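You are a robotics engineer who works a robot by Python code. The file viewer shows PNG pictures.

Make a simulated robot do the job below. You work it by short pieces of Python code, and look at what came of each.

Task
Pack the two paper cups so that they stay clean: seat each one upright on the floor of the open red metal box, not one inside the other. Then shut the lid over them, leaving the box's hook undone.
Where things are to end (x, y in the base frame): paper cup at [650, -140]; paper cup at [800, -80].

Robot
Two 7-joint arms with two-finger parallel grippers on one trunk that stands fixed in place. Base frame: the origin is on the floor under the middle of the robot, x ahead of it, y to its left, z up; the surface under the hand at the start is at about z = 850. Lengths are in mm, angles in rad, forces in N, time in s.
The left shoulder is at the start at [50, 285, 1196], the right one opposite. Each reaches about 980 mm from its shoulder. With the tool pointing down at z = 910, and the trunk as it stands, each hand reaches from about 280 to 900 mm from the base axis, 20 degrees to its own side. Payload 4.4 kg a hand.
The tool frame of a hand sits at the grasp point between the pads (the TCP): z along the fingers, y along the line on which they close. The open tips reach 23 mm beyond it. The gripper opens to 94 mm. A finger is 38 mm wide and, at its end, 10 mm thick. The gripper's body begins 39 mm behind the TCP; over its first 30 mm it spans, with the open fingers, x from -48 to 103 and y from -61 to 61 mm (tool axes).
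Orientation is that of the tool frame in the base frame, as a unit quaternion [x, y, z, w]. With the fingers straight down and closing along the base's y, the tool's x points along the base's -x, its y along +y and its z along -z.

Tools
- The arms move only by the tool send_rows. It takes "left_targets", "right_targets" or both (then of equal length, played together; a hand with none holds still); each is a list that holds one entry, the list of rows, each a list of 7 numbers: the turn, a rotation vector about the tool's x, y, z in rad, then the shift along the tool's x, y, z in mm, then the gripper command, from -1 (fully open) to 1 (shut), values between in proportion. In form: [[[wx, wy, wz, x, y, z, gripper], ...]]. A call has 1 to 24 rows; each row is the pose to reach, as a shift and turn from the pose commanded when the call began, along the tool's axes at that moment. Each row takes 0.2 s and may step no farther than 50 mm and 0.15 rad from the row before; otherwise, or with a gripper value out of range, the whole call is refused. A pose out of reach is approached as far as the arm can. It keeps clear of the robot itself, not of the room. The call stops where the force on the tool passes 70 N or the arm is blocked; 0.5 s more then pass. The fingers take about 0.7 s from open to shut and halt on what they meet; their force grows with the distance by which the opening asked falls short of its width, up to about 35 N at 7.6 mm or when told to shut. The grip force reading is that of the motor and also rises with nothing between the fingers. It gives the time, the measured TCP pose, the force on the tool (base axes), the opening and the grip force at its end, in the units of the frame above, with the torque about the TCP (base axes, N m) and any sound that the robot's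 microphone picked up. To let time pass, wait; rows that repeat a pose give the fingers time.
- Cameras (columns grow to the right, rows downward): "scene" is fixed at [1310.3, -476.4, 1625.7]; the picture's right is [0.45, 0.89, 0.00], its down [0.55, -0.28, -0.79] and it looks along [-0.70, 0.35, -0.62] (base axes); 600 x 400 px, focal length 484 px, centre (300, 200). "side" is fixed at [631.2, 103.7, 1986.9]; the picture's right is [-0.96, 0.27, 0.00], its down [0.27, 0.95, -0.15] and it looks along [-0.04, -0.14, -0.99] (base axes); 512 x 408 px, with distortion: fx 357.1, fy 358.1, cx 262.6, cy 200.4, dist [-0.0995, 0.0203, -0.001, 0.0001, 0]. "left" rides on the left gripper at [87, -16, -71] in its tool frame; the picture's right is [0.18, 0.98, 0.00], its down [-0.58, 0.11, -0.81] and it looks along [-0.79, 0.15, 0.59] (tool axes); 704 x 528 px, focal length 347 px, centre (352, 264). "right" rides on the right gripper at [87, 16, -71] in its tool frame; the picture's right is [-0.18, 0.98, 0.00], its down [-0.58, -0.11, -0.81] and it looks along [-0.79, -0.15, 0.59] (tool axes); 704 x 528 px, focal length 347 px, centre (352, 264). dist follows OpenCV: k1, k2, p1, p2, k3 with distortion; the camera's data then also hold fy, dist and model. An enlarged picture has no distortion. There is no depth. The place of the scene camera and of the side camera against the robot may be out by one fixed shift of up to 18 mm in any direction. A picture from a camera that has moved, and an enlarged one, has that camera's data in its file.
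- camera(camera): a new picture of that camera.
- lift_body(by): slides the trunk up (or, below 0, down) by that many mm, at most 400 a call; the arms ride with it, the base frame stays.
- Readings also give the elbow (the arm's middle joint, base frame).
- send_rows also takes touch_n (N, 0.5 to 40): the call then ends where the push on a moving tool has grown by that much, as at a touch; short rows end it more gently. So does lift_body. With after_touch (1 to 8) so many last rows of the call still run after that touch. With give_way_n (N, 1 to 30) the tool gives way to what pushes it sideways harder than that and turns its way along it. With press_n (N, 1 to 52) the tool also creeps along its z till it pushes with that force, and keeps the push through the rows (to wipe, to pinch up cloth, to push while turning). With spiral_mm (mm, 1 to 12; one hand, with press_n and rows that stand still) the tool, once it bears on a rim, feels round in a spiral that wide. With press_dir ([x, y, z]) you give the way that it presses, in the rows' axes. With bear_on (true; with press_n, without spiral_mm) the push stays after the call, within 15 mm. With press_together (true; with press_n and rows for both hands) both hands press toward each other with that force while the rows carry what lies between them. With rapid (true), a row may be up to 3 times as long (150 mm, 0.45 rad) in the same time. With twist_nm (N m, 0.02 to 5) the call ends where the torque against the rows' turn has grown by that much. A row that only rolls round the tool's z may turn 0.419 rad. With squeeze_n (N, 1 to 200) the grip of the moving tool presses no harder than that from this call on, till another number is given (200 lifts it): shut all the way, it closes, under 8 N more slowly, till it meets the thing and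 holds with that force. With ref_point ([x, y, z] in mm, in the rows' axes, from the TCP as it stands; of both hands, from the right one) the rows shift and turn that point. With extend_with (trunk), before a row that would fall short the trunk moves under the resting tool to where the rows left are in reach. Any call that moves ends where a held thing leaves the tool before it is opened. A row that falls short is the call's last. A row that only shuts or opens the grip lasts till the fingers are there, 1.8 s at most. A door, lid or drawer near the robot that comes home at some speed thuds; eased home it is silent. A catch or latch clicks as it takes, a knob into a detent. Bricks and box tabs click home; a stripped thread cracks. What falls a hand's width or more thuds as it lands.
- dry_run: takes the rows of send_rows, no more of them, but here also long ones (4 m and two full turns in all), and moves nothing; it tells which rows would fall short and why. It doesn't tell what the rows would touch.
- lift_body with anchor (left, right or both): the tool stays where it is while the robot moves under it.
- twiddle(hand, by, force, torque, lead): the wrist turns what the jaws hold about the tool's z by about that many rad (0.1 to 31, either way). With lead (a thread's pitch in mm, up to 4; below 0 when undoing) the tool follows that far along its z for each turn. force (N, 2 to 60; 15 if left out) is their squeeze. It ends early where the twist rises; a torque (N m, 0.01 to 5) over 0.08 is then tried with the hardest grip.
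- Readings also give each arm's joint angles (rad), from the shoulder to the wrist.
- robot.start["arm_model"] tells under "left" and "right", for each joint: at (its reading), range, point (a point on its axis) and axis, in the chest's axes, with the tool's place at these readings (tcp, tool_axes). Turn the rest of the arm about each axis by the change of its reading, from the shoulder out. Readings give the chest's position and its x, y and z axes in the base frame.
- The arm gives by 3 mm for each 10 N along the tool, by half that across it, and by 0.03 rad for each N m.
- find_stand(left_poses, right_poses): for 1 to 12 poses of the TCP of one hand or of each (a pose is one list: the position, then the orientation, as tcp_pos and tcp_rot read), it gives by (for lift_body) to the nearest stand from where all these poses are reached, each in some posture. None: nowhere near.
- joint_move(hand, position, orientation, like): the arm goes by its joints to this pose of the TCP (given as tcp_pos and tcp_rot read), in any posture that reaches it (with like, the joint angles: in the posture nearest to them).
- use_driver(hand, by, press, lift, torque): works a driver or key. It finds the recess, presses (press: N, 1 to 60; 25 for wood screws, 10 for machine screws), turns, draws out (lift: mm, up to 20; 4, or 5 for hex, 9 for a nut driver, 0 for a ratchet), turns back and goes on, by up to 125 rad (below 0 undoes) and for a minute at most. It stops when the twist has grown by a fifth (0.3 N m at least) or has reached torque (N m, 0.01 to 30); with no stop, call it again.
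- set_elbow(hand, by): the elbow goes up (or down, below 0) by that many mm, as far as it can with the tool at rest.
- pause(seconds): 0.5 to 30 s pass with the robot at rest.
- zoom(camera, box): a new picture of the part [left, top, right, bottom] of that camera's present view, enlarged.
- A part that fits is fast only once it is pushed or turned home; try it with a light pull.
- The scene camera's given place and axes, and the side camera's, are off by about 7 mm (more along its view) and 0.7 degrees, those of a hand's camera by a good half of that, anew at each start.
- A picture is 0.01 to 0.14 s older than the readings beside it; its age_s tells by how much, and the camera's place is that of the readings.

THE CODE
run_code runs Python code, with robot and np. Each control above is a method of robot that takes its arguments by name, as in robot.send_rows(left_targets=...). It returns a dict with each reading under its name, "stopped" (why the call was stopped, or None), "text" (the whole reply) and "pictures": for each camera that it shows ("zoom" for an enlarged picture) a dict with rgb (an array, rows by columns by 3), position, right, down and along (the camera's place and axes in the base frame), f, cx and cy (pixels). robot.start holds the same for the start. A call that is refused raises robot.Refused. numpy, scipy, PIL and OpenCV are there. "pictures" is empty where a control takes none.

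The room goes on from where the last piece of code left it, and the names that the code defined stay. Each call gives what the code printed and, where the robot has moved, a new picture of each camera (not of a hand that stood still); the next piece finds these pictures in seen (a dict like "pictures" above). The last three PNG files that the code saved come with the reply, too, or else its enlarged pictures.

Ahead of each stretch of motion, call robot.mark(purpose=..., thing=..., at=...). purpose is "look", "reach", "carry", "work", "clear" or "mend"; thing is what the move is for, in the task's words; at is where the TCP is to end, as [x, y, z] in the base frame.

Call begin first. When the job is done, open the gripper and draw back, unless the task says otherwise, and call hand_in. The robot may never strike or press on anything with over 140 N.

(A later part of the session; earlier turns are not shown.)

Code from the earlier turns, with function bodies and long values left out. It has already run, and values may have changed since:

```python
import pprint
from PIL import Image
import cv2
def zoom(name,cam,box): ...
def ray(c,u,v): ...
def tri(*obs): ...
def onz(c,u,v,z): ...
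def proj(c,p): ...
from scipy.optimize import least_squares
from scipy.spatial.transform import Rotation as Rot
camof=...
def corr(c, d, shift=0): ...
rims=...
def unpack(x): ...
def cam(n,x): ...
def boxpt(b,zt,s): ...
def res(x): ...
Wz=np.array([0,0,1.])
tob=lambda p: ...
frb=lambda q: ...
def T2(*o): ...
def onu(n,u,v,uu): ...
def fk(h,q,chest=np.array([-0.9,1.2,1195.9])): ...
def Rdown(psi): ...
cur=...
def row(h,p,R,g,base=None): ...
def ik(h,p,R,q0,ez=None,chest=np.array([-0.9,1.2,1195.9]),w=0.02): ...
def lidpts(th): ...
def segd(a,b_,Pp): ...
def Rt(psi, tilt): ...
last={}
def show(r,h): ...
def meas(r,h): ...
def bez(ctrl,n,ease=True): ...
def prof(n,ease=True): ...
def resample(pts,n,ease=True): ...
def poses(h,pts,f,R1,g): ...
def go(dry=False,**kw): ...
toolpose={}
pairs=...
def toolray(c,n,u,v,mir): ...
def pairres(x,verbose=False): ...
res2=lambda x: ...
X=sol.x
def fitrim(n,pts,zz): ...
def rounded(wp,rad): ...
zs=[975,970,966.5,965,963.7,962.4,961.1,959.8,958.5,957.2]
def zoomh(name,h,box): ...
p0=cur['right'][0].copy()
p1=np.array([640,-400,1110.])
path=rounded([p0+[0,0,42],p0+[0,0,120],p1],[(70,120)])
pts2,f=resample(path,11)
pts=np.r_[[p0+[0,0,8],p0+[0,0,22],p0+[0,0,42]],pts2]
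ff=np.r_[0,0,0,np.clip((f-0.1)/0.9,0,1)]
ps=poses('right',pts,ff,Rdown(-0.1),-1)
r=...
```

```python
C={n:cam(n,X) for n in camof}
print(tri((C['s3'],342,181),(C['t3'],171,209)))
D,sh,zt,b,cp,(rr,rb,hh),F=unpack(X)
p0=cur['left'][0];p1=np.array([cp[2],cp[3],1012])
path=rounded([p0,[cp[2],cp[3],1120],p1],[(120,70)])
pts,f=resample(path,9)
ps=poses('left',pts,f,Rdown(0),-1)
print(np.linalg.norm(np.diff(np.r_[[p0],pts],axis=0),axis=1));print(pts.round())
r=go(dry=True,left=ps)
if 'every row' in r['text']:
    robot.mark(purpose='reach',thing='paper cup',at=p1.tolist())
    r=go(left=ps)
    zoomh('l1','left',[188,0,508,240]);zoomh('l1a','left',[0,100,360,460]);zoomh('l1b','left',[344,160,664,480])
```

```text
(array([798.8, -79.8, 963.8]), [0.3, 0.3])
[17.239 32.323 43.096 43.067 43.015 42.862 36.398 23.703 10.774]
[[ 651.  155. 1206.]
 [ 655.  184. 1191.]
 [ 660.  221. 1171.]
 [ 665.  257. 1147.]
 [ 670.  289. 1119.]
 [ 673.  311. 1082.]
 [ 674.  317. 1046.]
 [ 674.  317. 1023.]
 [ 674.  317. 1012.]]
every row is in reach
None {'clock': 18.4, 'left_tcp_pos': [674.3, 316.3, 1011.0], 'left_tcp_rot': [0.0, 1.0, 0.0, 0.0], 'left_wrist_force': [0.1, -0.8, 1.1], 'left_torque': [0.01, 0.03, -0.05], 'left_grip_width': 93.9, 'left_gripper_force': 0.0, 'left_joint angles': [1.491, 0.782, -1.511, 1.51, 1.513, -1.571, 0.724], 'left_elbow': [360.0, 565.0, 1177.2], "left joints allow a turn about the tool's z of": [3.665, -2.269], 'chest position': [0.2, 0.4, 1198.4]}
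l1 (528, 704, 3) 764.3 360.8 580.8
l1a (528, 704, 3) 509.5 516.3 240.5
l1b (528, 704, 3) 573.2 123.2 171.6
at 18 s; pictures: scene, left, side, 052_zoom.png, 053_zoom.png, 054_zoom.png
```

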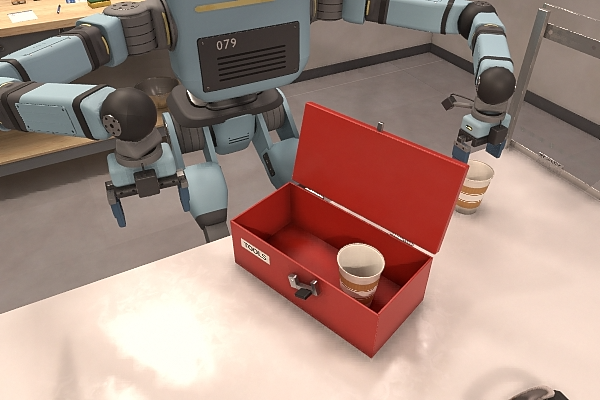

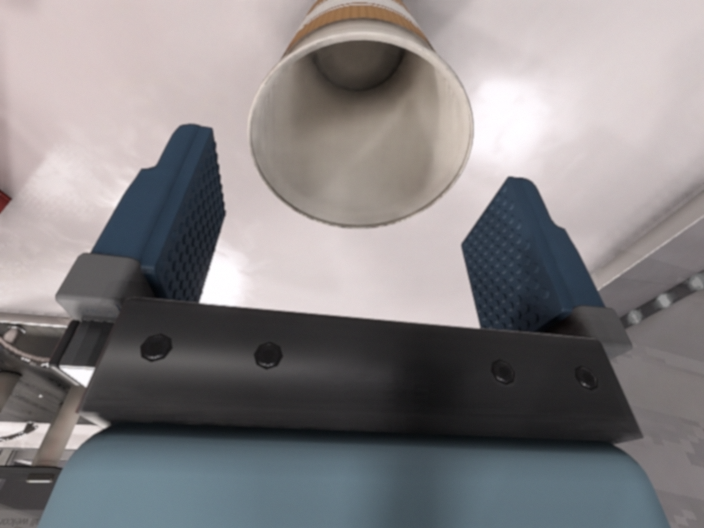

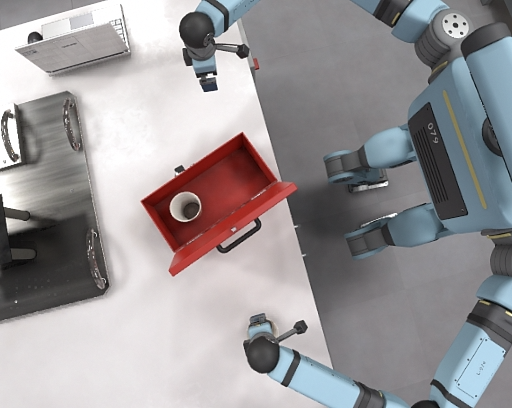

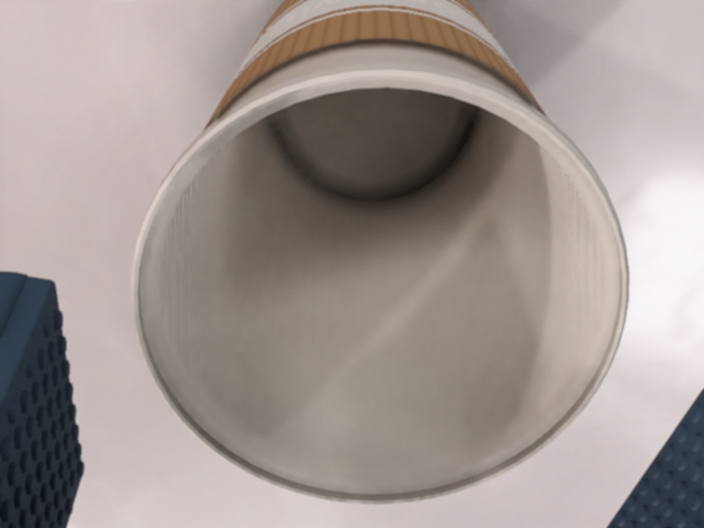

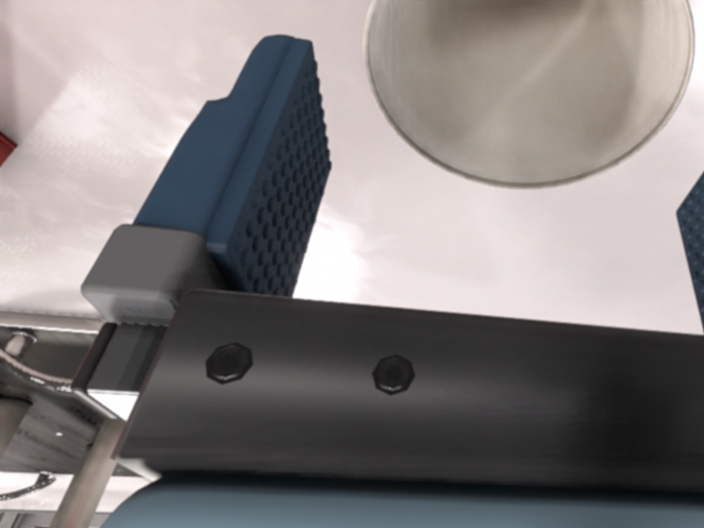

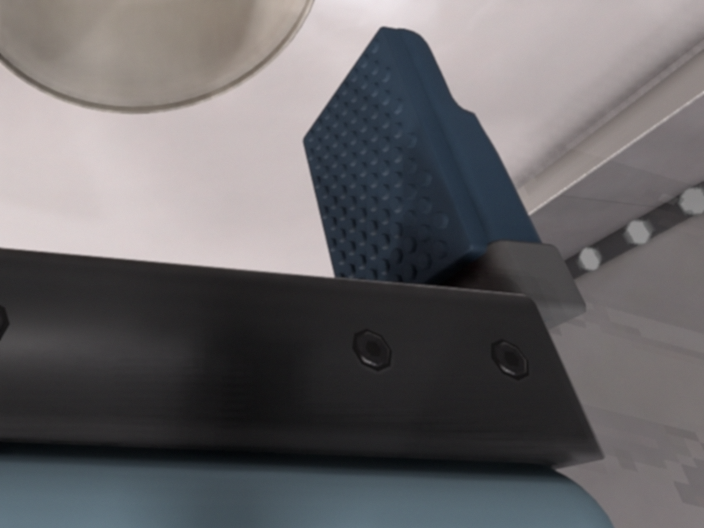

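```python
rims['L'].append(('l1',[(133,285),(143,225),(172,168),(212,123),(290,84),(380,68),(470,80),(545,114),(590,167),(620,222),(630,280),(618,350),(580,412),(515,465),(440,495),(375,503),(300,493),(220,455),(165,395),(140,340)]))
pairs+=[(('l1a',229,363),('l1b',510,359),None),(('l1a',393,374),('l1b',372,350),None),(('l1a',310,41),('l1b',382,27),(18,47,22.5)),(('l1a',331,166),('l1b',303,141),(-18,47,22.5)),(('l1a',207,101),('l1b',474,113),None),(('l1a',81,288),('l1b',585,309),None)]
sol=least_squares(res2,X,x_scale='jac');X=sol.x
print(sol.cost);pprint.pprint(unpack(X));pairres(X,True)
for zz in(958,961,964):print(zz,fitrim('l1',rims['L'][-1][1],zz))
```

```text
36.881494245713334
({'left': array([-3.278, -0.616,  2.347, -0.003,  0.004, -0.003]),
  'right': array([ 0.127, -0.541, 10.551,  0.006,  0.005, -0.001]),
  'scene': array([ 1.643,  2.675,  5.23 , -0.004,  0.014,  0.015]),
  'side': array([ 0.911, -1.547, -0.069,  0.001,  0.006, -0.014])},
 array([ -2.279,   1.037, -10.629]),
 np.float64(850.2216053277967),
 array([ 723.064, -107.609,    0.359,  358.505,  177.781,  119.434]),
 array([ 779.096, -524.339,  676.053,  317.434]),
 array([ 44.772,  29.859, 110.903]),
 array([[ 670.303,   33.934, 1158.022],
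       [ 505.918,  -37.851, 1144.323],
       [ 840.178,   86.699, 1147.754],
       [ 835.397,  101.889, 1141.567],
       [ 797.16 , -201.261,  936.153]]))
[ 27.385  38.312 -48.423] 0.7300684512507296
[ 27.363  21.058 -48.36 ] 0.23523540034910706
[18.294 47.696 22.493] -0.2949566972947346
[-18.564  47.793  22.365] -0.8899524856271228
[18.171 60.166  1.361] 1.080892421117687
[ 26.081  39.277 -47.813] -0.012147605056314488
[ 25.73   21.699 -47.69 ] -0.4069381954352482
[18.364 47.851 22.638] 0.43569820334130993
[-16.686  46.889  21.215] -2.6218739039114722
[18.915 59.587  0.676] 0.7576066940812703
[ 20.023  61.247 -37.313] -0.44437236091289606
958 (array([678.684, 318.553,  45.955]), array([-4.384,  2.253, 53.   ]), np.float64(0.24540308142877473))
961 (array([676.525, 318.048,  44.833]), array([-2.225,  1.748, 50.   ]), np.float64(0.23940856202231833))
964 (array([674.366, 317.542,  43.71 ]), array([-0.066,  1.242, 47.   ]), np.float64(0.23341404261586488))
at 18 s; pictures: none, as the robot has not moved
```

```python
p1=np.array([676.3,318.6,966.])
robot.mark(purpose='reach',thing='paper cup',at=p1.tolist())
pts=np.array([[676.3,318.6,z_] for z_ in(999,987,976,969,966)])
r=go(left=poses('left',pts,np.ones(5),cur['left'][1],-1),touch_n=3)
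if r['stopped'] is None:
    r=go(left=[(*cur['left'],1)],squeeze_n=3)
```

```text
None {'clock': 20.7, 'left_tcp_pos': [676.7, 319.7, 966.0], 'left_tcp_rot': [0.0, 1.0, 0.0, 0.0], 'left_wrist_force': [-0.1, -0.3, -0.5], 'left_torque': [0.02, 0.02, -0.02], 'left_grip_width': 93.9, 'left_gripper_force': 0.0, 'left_joint angles': [1.428, 0.773, -1.522, 1.485, 1.473, -1.511, 0.712], 'left_elbow': [362.9, 563.5, 1154.9], "left joints allow a turn about the tool's z of": [3.665, -2.269], 'chest position': [-0.1, 0.6, 1198.4]}
None {'clock': 21.6, 'left_tcp_pos': [676.7, 319.7, 966.0], 'left_tcp_rot': [0.0, 1.0, 0.0, 0.0], 'left_wrist_force': [-0.5, -0.6, 0.1], 'left_mean force': [0.14, -0.04, -0.13], 'left_torque': [-0.02, -0.01, 0.0], 'left_grip_width': 86.0, 'left_gripper_force': 2.5, 'left_joint angles': [1.428, 0.773, -1.522, 1.485, 1.473, -1.511, 0.712], 'left_elbow': [362.9, 563.5, 1154.9], "left joints allow a turn about the tool's z of": [3.665, -2.269], 'chest position': [-0.1, 0.6, 1198.4]}
at 22 s; pictures: scene, left, side
```

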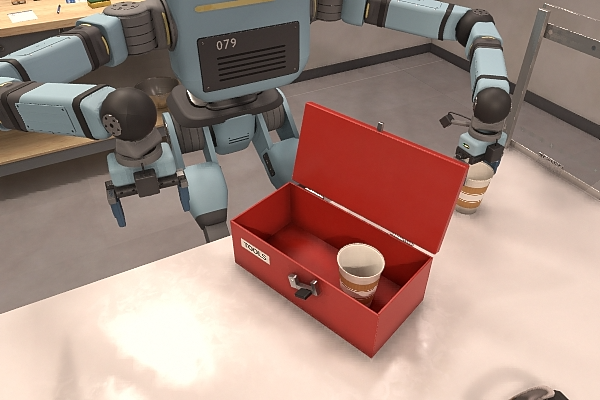

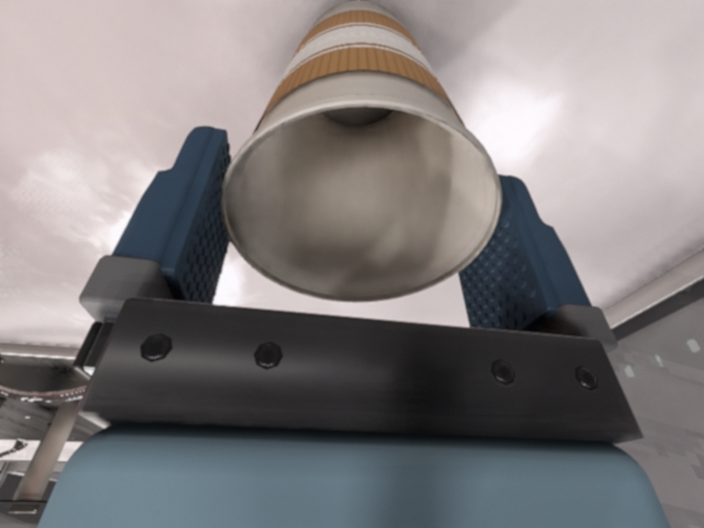

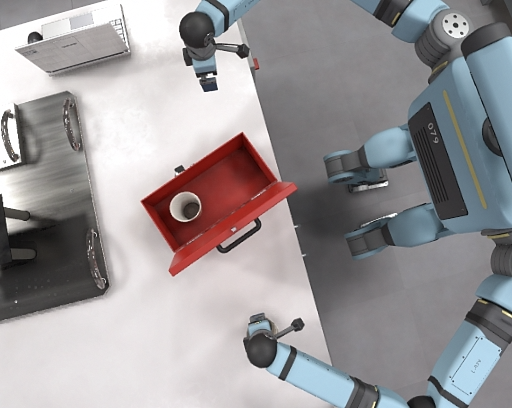

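```python
yaw=unpack(X)[3][2];b=unpack(X)[3]
U=np.array([np.cos(yaw),np.sin(yaw),0]);V=np.array([-np.sin(yaw),np.cos(yaw),0]);BC=np.array([b[0],b[1],0])
LP=np.r_[lidpts(np.radians(105.3)),[[670,34,1160],[665,30,1160],[675,40,1160]],[frb([u_,176,1050]) for u_ in range(-60,61,10)]]
def cupclear(p):
    dz=LP[:,2]-(p[2]-116);rad=30+15*np.clip(dz,0,111)/111
    dr=np.linalg.norm(LP[:,:2]-p[:2],axis=1)-rad
    return np.hypot(np.maximum(dr,0),np.maximum(np.maximum(-dz,0),dz-111)).min()
p0=cur['left'][0];p1=np.array([650,-140,1130.])
path=rounded([p0,[675,300,1314],[650,-140,1314],p1],[(300,250),(150,150)])
pts,f=resample(path,21)
ps=poses('left',pts,f,Rdown(0),1)
print(np.linalg.norm(np.diff(np.r_[[p0],pts],axis=0),axis=1));print(np.c_[pts.round(),[round(cupclear(p)) for p in pts]])
print(min(cupclear(p) for p in path))
r=go(dry=True,left=ps)
def armclear(r):
    pts=fk('left',np.array(r['left_joint angles']),np.array(r['chest position']))[2]
    return round(segd(pts[4],pts[5],LP),1)
if 'every row' in r['text'] and min(cupclear(p) for p in path)>25:
    robot.mark(purpose='carry',thing='paper cup',at=[650,-140,970])
    r=go(left=ps);print(armclear(r))
```

```text
[17.448 32.716 43.612 43.607 43.598 43.584 43.564 43.544 43.536 43.549 43.57  43.589 43.618 43.586 43.5   43.361 43.341 43.482 37.042 23.991 10.905]
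[[ 676.  318.  983.  210.]
 [ 676.  316. 1016.  200.]
 [ 676.  312. 1060.  193.]
 [ 675.  305. 1103.  192.]
 [ 675.  294. 1145.  187.]
 [ 674.  277. 1185.  175.]
 [ 673.  255. 1222.  162.]
 [ 671.  226. 1255.  143.]
 [ 669.  191. 1281.  114.]
 [ 667.  151. 1299.   85.]
 [ 664.  109. 1309.   52.]
 [ 662.   66. 1314.   38.]
 [ 659.   22. 1314.   38.]
 [ 657.  -21. 1312.   42.]
 [ 654.  -63. 1302.   61.]
 [ 652. -100. 1279.   81.]
 [ 651. -125. 1244.   94.]
 [ 650. -137. 1202.   94.]
 [ 650. -140. 1165.   86.]
 [ 650. -140. 1141.   80.]
 [ 650. -140. 1130.   77.]]
37.65595558421067
every row is in reach
None {'clock': 26.3, 'left_tcp_pos': [649.0, -138.8, 1130.4], 'left_tcp_rot': [0.0, 1.0, 0.0, 0.0], 'left_wrist_force': [0.1, -0.1, -0.1], 'left_torque': [-0.02, -0.02, 0.02], 'left_grip_width': 82.0, 'left_gripper_force': 2.6, 'left_joint angles': [1.756, -0.127, -1.632, 0.995, 1.772, -1.602, 1.119], 'left_elbow': [458.2, 210.8, 1275.4], "left joints allow a turn about the tool's z of": [4.014, -1.92], 'chest position': [-0.1, -0.0, 1200.3]}
141.5
at 26 s; pictures: scene, left, side
```

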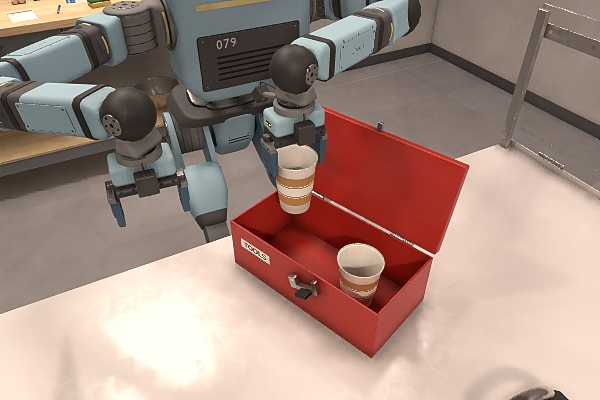

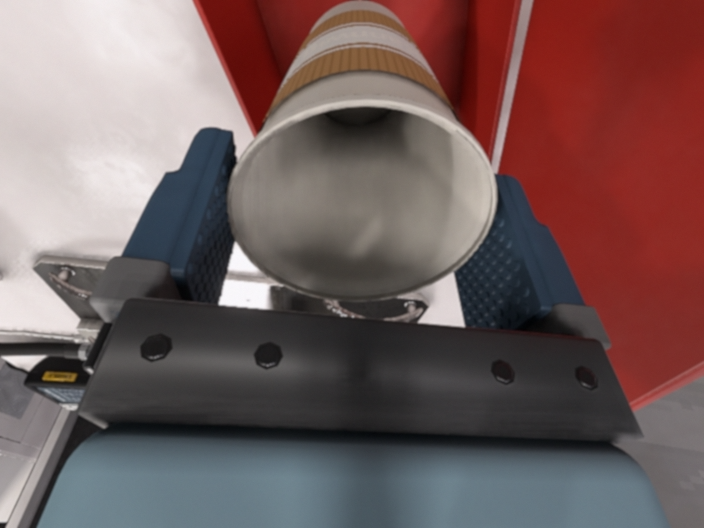

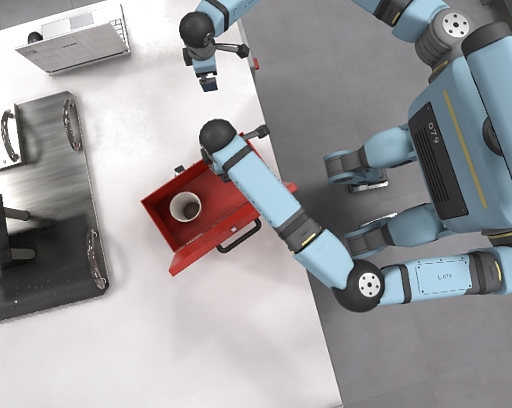

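```python
ch=np.array(r['chest position']);qn=np.array(r['left_joint angles'])
print(fk('left',qn,ch)[0],fk('left',qn,ch)[2][3])
for z_ in(1130,1050,970):
  for ez in(1300,1340,1380,1400,1450):
    q,e=ik('left',np.array([650,-140,z_]),Rdown(0),qn,ez,ch);pts=fk('left',q,ch)[2];print(z_,ez,round(e,1),q.round(2),pts[3].round(),round(segd(pts[4],pts[5],LP)))
r=robot.set_elbow(hand='left',by=130);last['r']=r;show(r,'left');print(r['text'][-300:]);print(armclear(r))
```

```text
[ 648.861 -139.003 1129.119] [ 457.128  211.978 1275.316]
1130 1300 0.0 [ 1.82 -0.14 -1.75  0.99  1.9  -1.53  1.1 ] [ 451.  207. 1300.] 152
1130 1340 0.0 [ 1.94 -0.17 -1.96  0.99  2.12 -1.42  1.05] [ 436.  195. 1340.] 167
1130 1380 0.0 [ 2.06 -0.24 -2.2   0.99  2.4  -1.31  0.95] [ 412.  170. 1380.] 180
1130 1400 0.0 [ 2.13 -0.3  -2.35  0.99  2.6  -1.26  0.87] [ 394.  148. 1400.] 186
1130 1450 0.0 [ 2.21 -0.39 -2.55  0.99  2.86 -1.21  0.75] [ 368.  116. 1417.] 192
1050 1300 0.0 [ 1.84 -0.17 -2.    1.02  2.06 -1.33  1.07] [ 448.  195. 1300.] 100
1050 1340 0.0 [ 1.95 -0.24 -2.23  1.02  2.33 -1.21  0.99] [ 429.  169. 1340.] 115
1050 1380 0.0 [ 2.1  -0.39 -2.56  1.02  2.79 -1.09  0.79] [ 389.  113. 1380.] 130
1050 1400 0.0 [ 2.1  -0.4  -2.57  1.02  2.79 -1.09  0.79] [ 389.  113. 1380.] 130
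1050 1450 0.0 [ 2.1  -0.4  -2.57  1.02  2.79 -1.09  0.79] [ 389.  113. 1380.] 130
970 1300 0.0 [ 1.86 -0.28 -2.32  1.    2.32 -1.1   0.99] [ 437.  155. 1300.] 55
970 1340 0.0 [ 1.96 -0.39 -2.57  1.    2.67 -1.01  0.84] [ 411.  113. 1330.] 70
970 1380 0.0 [ 1.96 -0.39 -2.57  1.    2.67 -1.01  0.84] [ 411.  113. 1330.] 70
970 1400 0.0 [ 1.96 -0.39 -2.57  1.    2.67 -1.01  0.84] [ 411.  113. 1330.] 70
970 1450 0.0 [ 1.96 -0.39 -2.57  1.    2.67 -1.01  0.84] [ 411.  113. 1330.] 70
None {'clock': 27.7, 'left_tcp_pos': [648.4, -139.2, 1129.8], 'left_tcp_rot': [0.0, 1.0, 0.0, 0.0], 'left_wrist_force': [-0.4, 0.0, -0.3], 'left_torque': [0.02, -0.04, -0.01], 'left_grip_width': 82.0, 'left_gripper_force': 2.1, 'left_joint angles': [2.133, -0.293, -2.347, 0.993, 2.594, -1.255, 0.876], 'left_elbow': [392.3, 147.6, 1400.3], 'chest position': [-0.3, 0.1, 1198.4]}
 93.8
right_gripper_force: 0.0
right_joint angles: [1.581, 0.958, -1.412, 1.587, -1.559, 1.735, -2.407]
right_elbow: [306.5, -616.2, 1204.5]
trunk travel left (down, up): [-279.0, 284.0]
chest position: [-0.3, 0.1, 1198.4]
chest axes: [[1.0, 0.0, 0.0004], [0.0, 1.0, 0.0004], [-0.0004, -0.0004, 1.0]]
184.8
at 28 s; pictures: scene, side
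```

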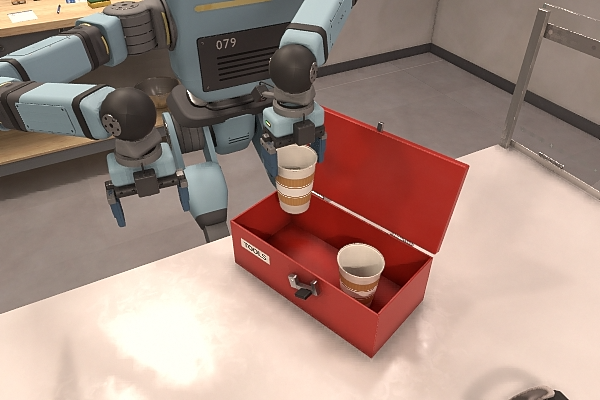

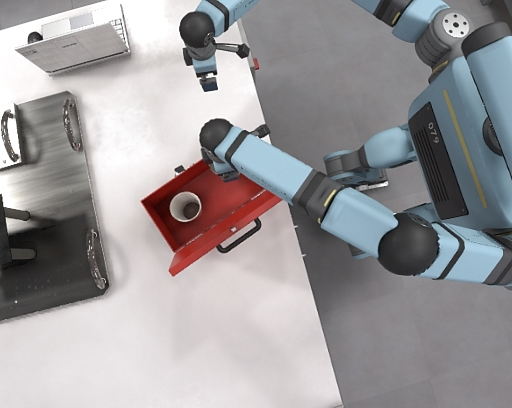

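```python
p0=cur['left'][0]
pts=np.array([[650.5,-140,z_] for z_ in(1116,1088,1058,1035,1025)])
ps=poses('left',pts,np.ones(5),Rdown(0),1)
go(dry=True,left=ps+[(np.array([650.5,-140,968]),Rdown(0),1)])
r=go(left=ps);print(armclear(r))
```

```text
every row is in reach
None {'clock': 29.2, 'left_tcp_pos': [650.4, -139.7, 1025.8], 'left_tcp_rot': [0.0, 1.0, 0.0, 0.0], 'left_wrist_force': [-0.1, -0.6, -1.5], 'left_torque': [-0.02, 0.02, 0.0], 'left_grip_width': 82.0, 'left_gripper_force': 2.3, 'left_joint angles': [1.862, -0.208, -2.122, 1.018, 2.164, -1.243, 1.044], 'left_elbow': [442.4, 181.5, 1305.0], "left joints allow a turn about the tool's z of": [4.014, -2.094], 'chest position': [0.1, 0.5, 1198.5]}
86.9
at 29 s; pictures: scene, left, side
```

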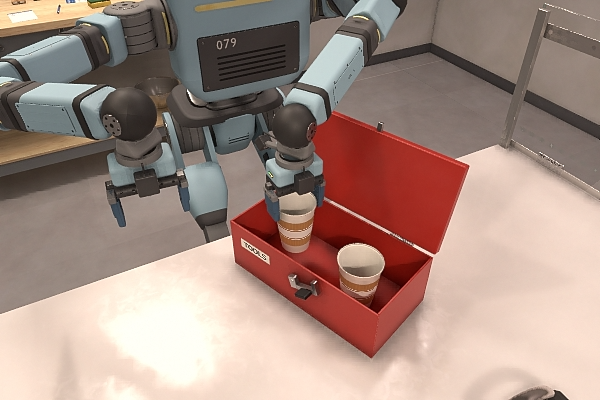

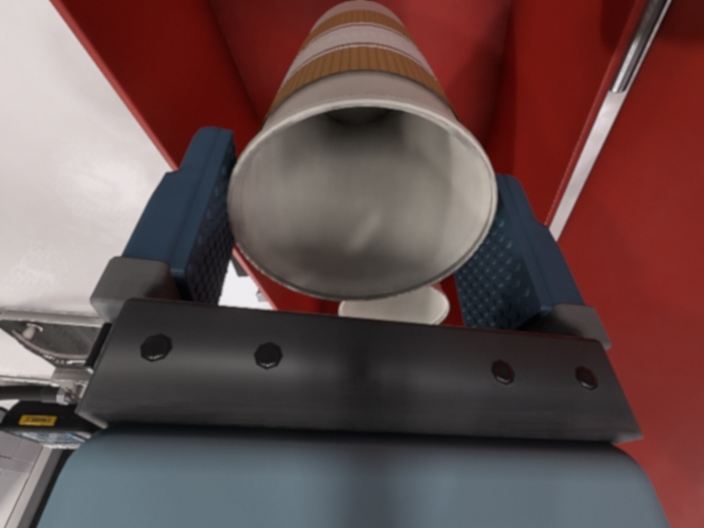

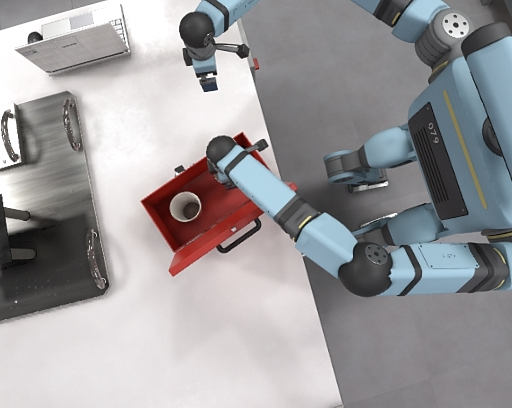

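```python
def jac(h,q):
    p,R,_=fk(h,q);J=np.zeros((6,7))
    for i in range(7):
        d=np.zeros(7);d[i]=1e-5;p2,R2,_=fk(h,q+d)
        J[:3,i]=(p2-p)/1e-5/1000;J[3:,i]=Rot.from_matrix(R2@R.T).as_rotvec()/1e-5
    return J
def mn(h,q,dp,n=40):
    q=np.array(q,float)
    for i in range(n):q=q+np.linalg.pinv(jac(h,q))@np.r_[np.array(dp)/1000/n,0,0,0]
    return q
def nullv(h,q):
    v=np.linalg.svd(jac(h,np.array(q,float)))[2][-1];return v*np.sign(v[2])
print(mn('left',[2.133,-0.293,-2.347,0.993,2.594,-1.255,0.876],[2,-0.5,-104]),'obs',[1.862,-0.208,-2.122,1.018,2.164,-1.243,1.044])
print(mn('left',[1.491,0.782,-1.511,1.51,1.513,-1.571,0.724],[2.4,3.4,-45]),'obs',[1.428,0.773,-1.522,1.485,1.473,-1.511,0.712])
print(mn('right',[1.487,0.723,-1.44,0.834,-1.667,1.585,-2.588],[1.5,-3,-53.7]),'obs',[1.419,0.702,-1.445,0.794,-1.672,1.508,-2.608])
print(mn('right',[1.471,0.094,-1.508,0.74,-1.679,1.532,-2.599],[-.5,.4,-15.5]),'obs',[1.456,0.087,-1.515,0.724,-1.684,1.515,-2.604])
qn=np.array(r['left_joint angles']);ch=np.array(r['chest position'])
print(nullv('left',qn))
q=mn('left',qn,[0,0,-56]);pts=fk('left',q,ch)[2];print(q,segd(pts[4],pts[5],LP))
for dz in(-56,-30,0,40,80,120):
  for j3 in(-2.1,-2.3,-2.45):
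    c2=ch+[0,0,dz]
    def f(q):
        pp,RR,pts=fk('left',q,c2);return np.r_[pp-[650,-140,970],300*Rot.from_matrix(RR.T@Rdown(0)).as_rotvec(),100*(q[2]-j3)]
    q=least_squares(f,qn).x;pts=fk('left',q,c2)[2];print(dz,q.round(2),pts[3].round(),round(segd(pts[4],pts[5],LP)))
zoom('fa','scene',[250,0,430,180]);zoom('fa2','side',[190,120,400,300])
```

```text
[ 2.002 -0.322 -2.417  1.015  2.547 -1.11   0.898] obs [1.862, -0.208, -2.122, 1.018, 2.164, -1.243, 1.044]
[ 1.435  0.777 -1.534  1.488  1.478 -1.505  0.71 ] obs [1.428, 0.773, -1.522, 1.485, 1.473, -1.511, 0.712]
[ 1.419  0.706 -1.447  0.795 -1.67   1.509 -2.61 ] obs [1.419, 0.702, -1.445, 0.794, -1.672, 1.508, -2.608]
[ 1.453  0.09  -1.514  0.733 -1.686  1.513 -2.602] obs [1.456, 0.087, -1.515, 0.724, -1.684, 1.515, -2.604]
[-0.289  0.174  0.555  0.    -0.672 -0.289  0.206]
[ 1.785 -0.225 -2.165  1.002  2.131 -1.179  1.049] 42.97106051833314
-56 [ 1.85 -0.2  -2.1   1.02  2.14 -1.25  1.05] [ 445.  185. 1246.] 33
-56 [ 1.95 -0.27 -2.3   1.02  2.39 -1.16  0.96] [ 427.  158. 1279.] 48
-56 [ 2.02 -0.34 -2.45  1.02  2.59 -1.1   0.88] [ 410.  134. 1299.] 57
-30 [ 1.81 -0.2  -2.1   1.01  2.1  -1.23  1.06] [ 449.  184. 1254.] 36
-30 [ 1.91 -0.27 -2.3   1.01  2.35 -1.13  0.98] [ 432.  158. 1288.] 51
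-30 [ 1.97 -0.34 -2.45  1.01  2.56 -1.07  0.9 ] [ 417.  134. 1308.] 60
0 [ 1.75 -0.21 -2.1   1.    2.05 -1.21  1.07] [ 453.  183. 1263.] 39
0 [ 1.85 -0.27 -2.3   1.    2.3  -1.11  0.99] [ 438.  157. 1297.] 54
0 [ 1.92 -0.34 -2.45  1.    2.51 -1.05  0.91] [ 424.  134. 1317.] 64
40 [ 1.68 -0.21 -2.1   0.98  1.99 -1.19  1.07] [ 456.  181. 1273.] 42
40 [ 1.78 -0.28 -2.3   0.98  2.24 -1.09  1.01] [ 444.  156. 1307.] 57
40 [ 1.84 -0.34 -2.45  0.98  2.45 -1.02  0.93] [ 432.  133. 1328.] 67
80 [ 1.6  -0.22 -2.1   0.94  1.94 -1.17  1.07] [ 456.  177. 1282.] 45
80 [ 1.7  -0.28 -2.3   0.94  2.18 -1.07  1.01] [ 448.  153. 1315.] 60
80 [ 1.76 -0.34 -2.45  0.94  2.38 -1.    0.95] [ 437.  132. 1335.] 69
120 [ 1.53 -0.23 -2.1   0.88  1.88 -1.15  1.06] [ 454.  171. 1290.] 48
120 [ 1.61 -0.29 -2.3   0.88  2.13 -1.05  1.01] [ 448.  149. 1321.] 62
120 [ 1.67 -0.35 -2.45  0.88  2.32 -0.99  0.95] [ 440.  130. 1341.] 71
fa (400, 600, 3) 1074.9 211.1 444.4
fa2 (410, 512, 3) 797.5 180.9 182.2
at 29 s; pictures: 067_zoom.png, 068_zoom.png
```

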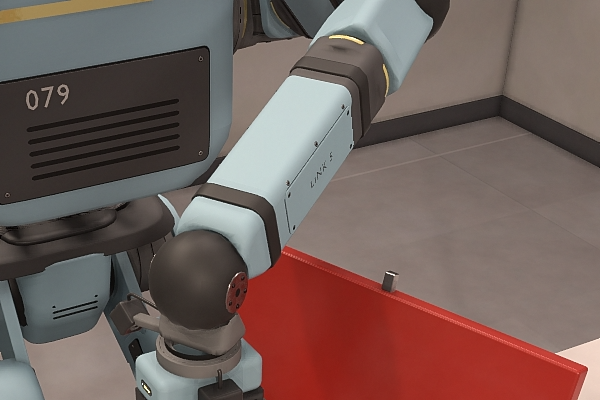

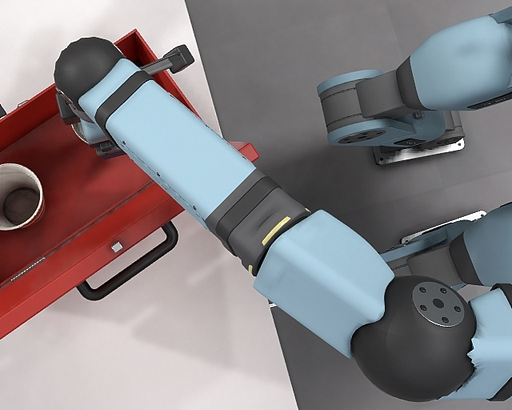

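```python
r=robot.set_elbow(hand='left',by=66);last['r']=r;show(r,'left');print(armclear(r))
def predclear(r,dz):
    pts=fk('left',np.array(r['left_joint angles']),np.array(r['chest position'])+[0,0,dz])[2]
    return round(segd(pts[4],pts[5],LP),1)
print('after trunk descent',predclear(r,-56))
r=go(left=[(*cur['left'],1)])
print('after trunk descent',predclear(r,-56))
zoom('fa','scene',[250,0,430,180]);camof['fa']='scene'
zoom('fa2','side',[190,120,400,300]);camof['fa2']='side'
pts=fk('left',np.array(r['left_joint angles']),np.array(r['chest position']))[2]
a=pts[4]-pts[5];a/=np.linalg.norm(a);w=np.cross(a,Wz);w/=np.linalg.norm(w);hv=np.cross(w,a)
ims=[]
for n in('fa','fa2'):
    c=cam(n,X);im=c['rgb'].copy()
    for sw in(-1,1):
        for sh_ in(-1,1):
            o=pts[5]+w*sw*34+hv*sh_*36
            cv2.line(im,tuple(proj(c,o+a*60).round().astype(int).tolist()),tuple(proj(c,o+a*220).round().astype(int).tolist()),(0,255,0) if sh_>0 else (255,255,0),1)
    Image.fromarray(im).save(n+'_ov.png')
```

```text
None {'clock': 30.2, 'left_tcp_pos': [650.1, -141.7, 1025.5], 'left_tcp_rot': [0.0, 1.0, 0.0, 0.0], 'left_wrist_force': [0.5, 0.2, -0.4], 'left_torque': [0.05, -0.02, 0.02], 'left_grip_width': 82.0, 'left_gripper_force': 2.2, 'left_joint angles': [2.035, -0.361, -2.499, 1.018, 2.66, -1.082, 0.85], 'left_elbow': [405.1, 124.9, 1361.6], 'chest position': [0.2, -0.8, 1199.9]}
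108.9
after trunk descent 60.2
None {'clock': 30.6, 'left_tcp_pos': [650.6, -141.3, 1025.6], 'left_tcp_rot': [0.0, 1.0, 0.0, 0.0], 'left_wrist_force': [-0.4, 0.1, -0.2], 'left_mean force': [0.12, -0.58, -0.32], 'left_torque': [-0.01, 0.01, 0.02], 'left_grip_width': 82.0, 'left_gripper_force': 2.1, 'left_joint angles': [2.035, -0.361, -2.498, 1.018, 2.658, -1.084, 0.85], 'left_elbow': [405.1, 124.9, 1361.6], "left joints allow a turn about the tool's z of": [4.014, -0.175], 'chest position': [0.6, -0.5, 1199.8]}
after trunk descent 60.2
fa (400, 600, 3) 1074.9 211.1 444.4
fa2 (410, 512, 3) 797.5 180.9 182.2
at 31 s; pictures: scene, side, fa_ov.png, fa2_ov.png
```

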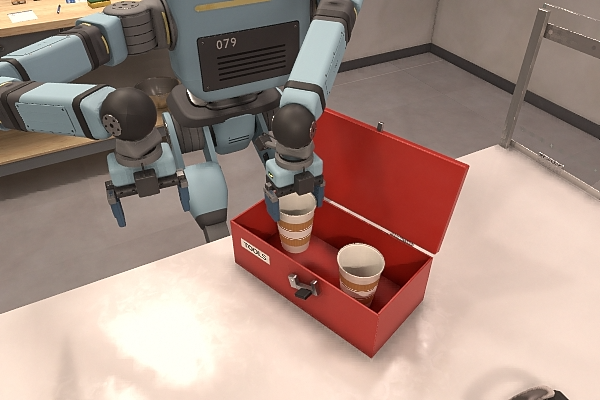

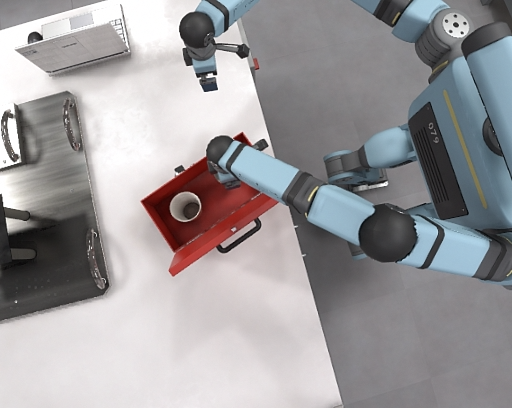

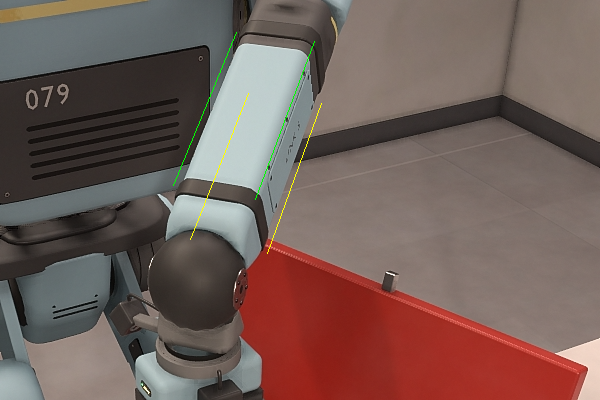

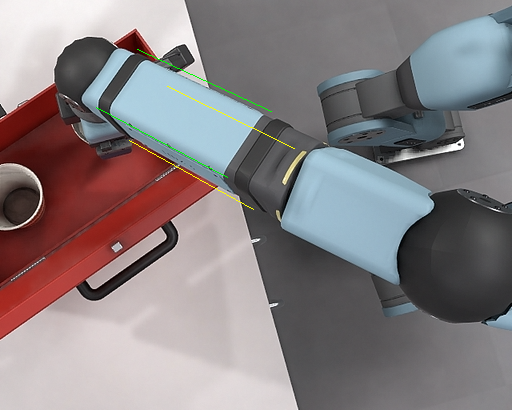

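```python
def lift(by,**kw):
    r=robot.lift_body(by=by,**kw);last['r']=r;show(r,'left');print(armclear(r))
    for h in cur:cur[h]=meas(r,h)
    return r
robot.mark(purpose='carry',thing='paper cup',at=[650,-140,970])
r=lift(-40)
rest=969.0-r['left_tcp_pos'][2]
print(rest,predclear(r,rest))
if predclear(r,rest)>55:
    r=lift(rest,touch_n=2)
    zoom('fa','scene',[250,60,430,180])
```

```text
None {'clock': 31.7, 'left_tcp_pos': [649.7, -139.7, 986.8], 'left_tcp_rot': [0.0, 1.0, 0.0, 0.0], 'left_wrist_force': [-0.3, -0.2, 0.1], 'left_torque': [0.03, 0.0, -0.06], 'left_grip_width': 82.0, 'left_gripper_force': 2.3, 'left_joint angles': [2.039, -0.363, -2.501, 1.019, 2.663, -1.082, 0.848], 'left_elbow': [403.9, 124.6, 1321.7], 'chest position': [-1.2, -0.9, 1159.0]}
74.5
-17.799999999999955 59.0
the force on the tool changed by as much as was asked; the commanded pose is now the measured one {'clock': 33.5, 'left_tcp_pos': [649.3, -140.9, 969.7], 'left_tcp_rot': [0.0, 1.0, 0.0, 0.0], 'left_wrist_force': [-0.3, 0.0, -0.5], 'left_torque': [0.0, 0.02, 0.0], 'left_grip_width': 82.0, 'left_gripper_force': 2.2, 'left_joint angles': [2.039, -0.363, -2.503, 1.019, 2.667, -1.08, 0.846], 'left_elbow': [403.0, 123.2, 1304.5], 'chest position': [0.3, 1.4, 1143.8]}
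60.2
fa (400, 600, 3) 1612.3 166.7 466.7
at 34 s; pictures: scene, right, left, side, 076_zoom.png
```

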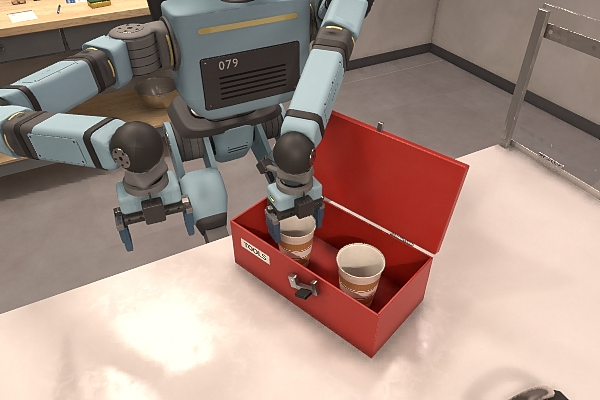

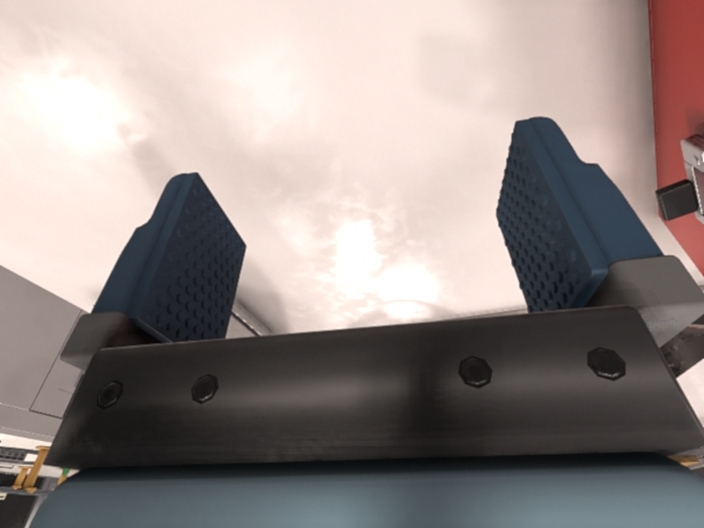

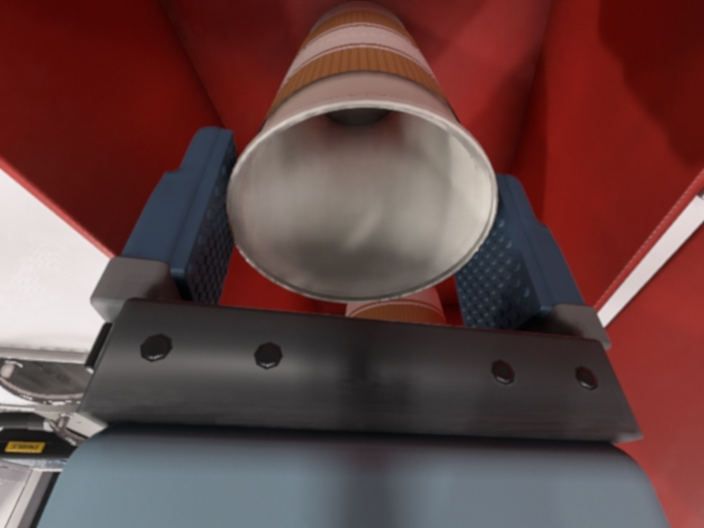

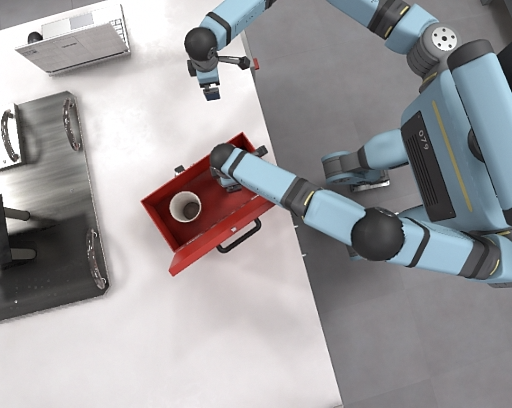

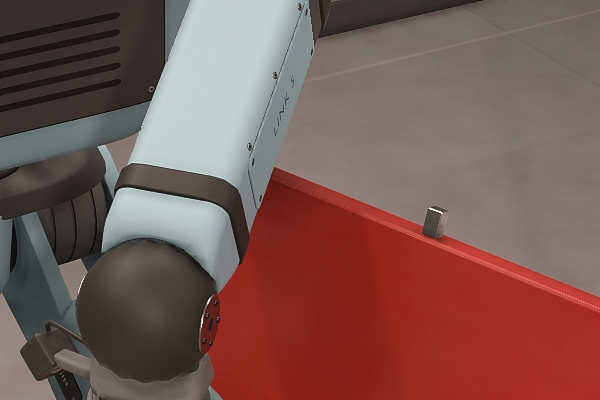

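```python
robot.mark(purpose='clear',thing='paper cup',at=[649,-141,1026])
r=go(left=[(*cur['left'],-1)]);print(armclear(r))
if r['left_grip_width']>92:
    r=lift(56)
    zoom('s4','scene',[220,170,460,370]);camof['s4']='scene'
```

```text
None {'clock': 34.1, 'left_tcp_pos': [649.3, -140.9, 969.7], 'left_tcp_rot': [0.0, 1.0, 0.0, 0.0], 'left_wrist_force': [-0.7, 0.5, -0.3], 'left_mean force': [0.07, 0.16, -0.12], 'left_torque': [0.03, -0.01, 0.01], 'left_grip_width': 94.1, 'left_gripper_force': 0.1, 'left_joint angles': [2.039, -0.363, -2.503, 1.019, 2.667, -1.08, 0.846], 'left_elbow': [403.0, 123.2, 1304.5], "left joints allow a turn about the tool's z of": [4.014, -0.175], 'chest position': [0.3, 1.4, 1143.8]}
60.2
None {'clock': 35.4, 'left_tcp_pos': [650.6, -140.5, 1024.9], 'left_tcp_rot': [0.0, 1.0, 0.0, 0.0], 'left_wrist_force': [-0.7, -0.4, 0.4], 'left_torque': [-0.01, 0.02, 0.03], 'left_grip_width': 94.1, 'left_gripper_force': 0.0, 'left_joint angles': [2.035, -0.363, -2.501, 1.018, 2.663, -1.082, 0.846], 'left_elbow': [401.4, 125.0, 1360.6], 'chest position': [1.6, 0.3, 1199.9]}
108.3
s4 (400, 600, 3) 967.4 220.0 60.0
at 35 s; pictures: scene, right, left, side, 080_zoom.png
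```

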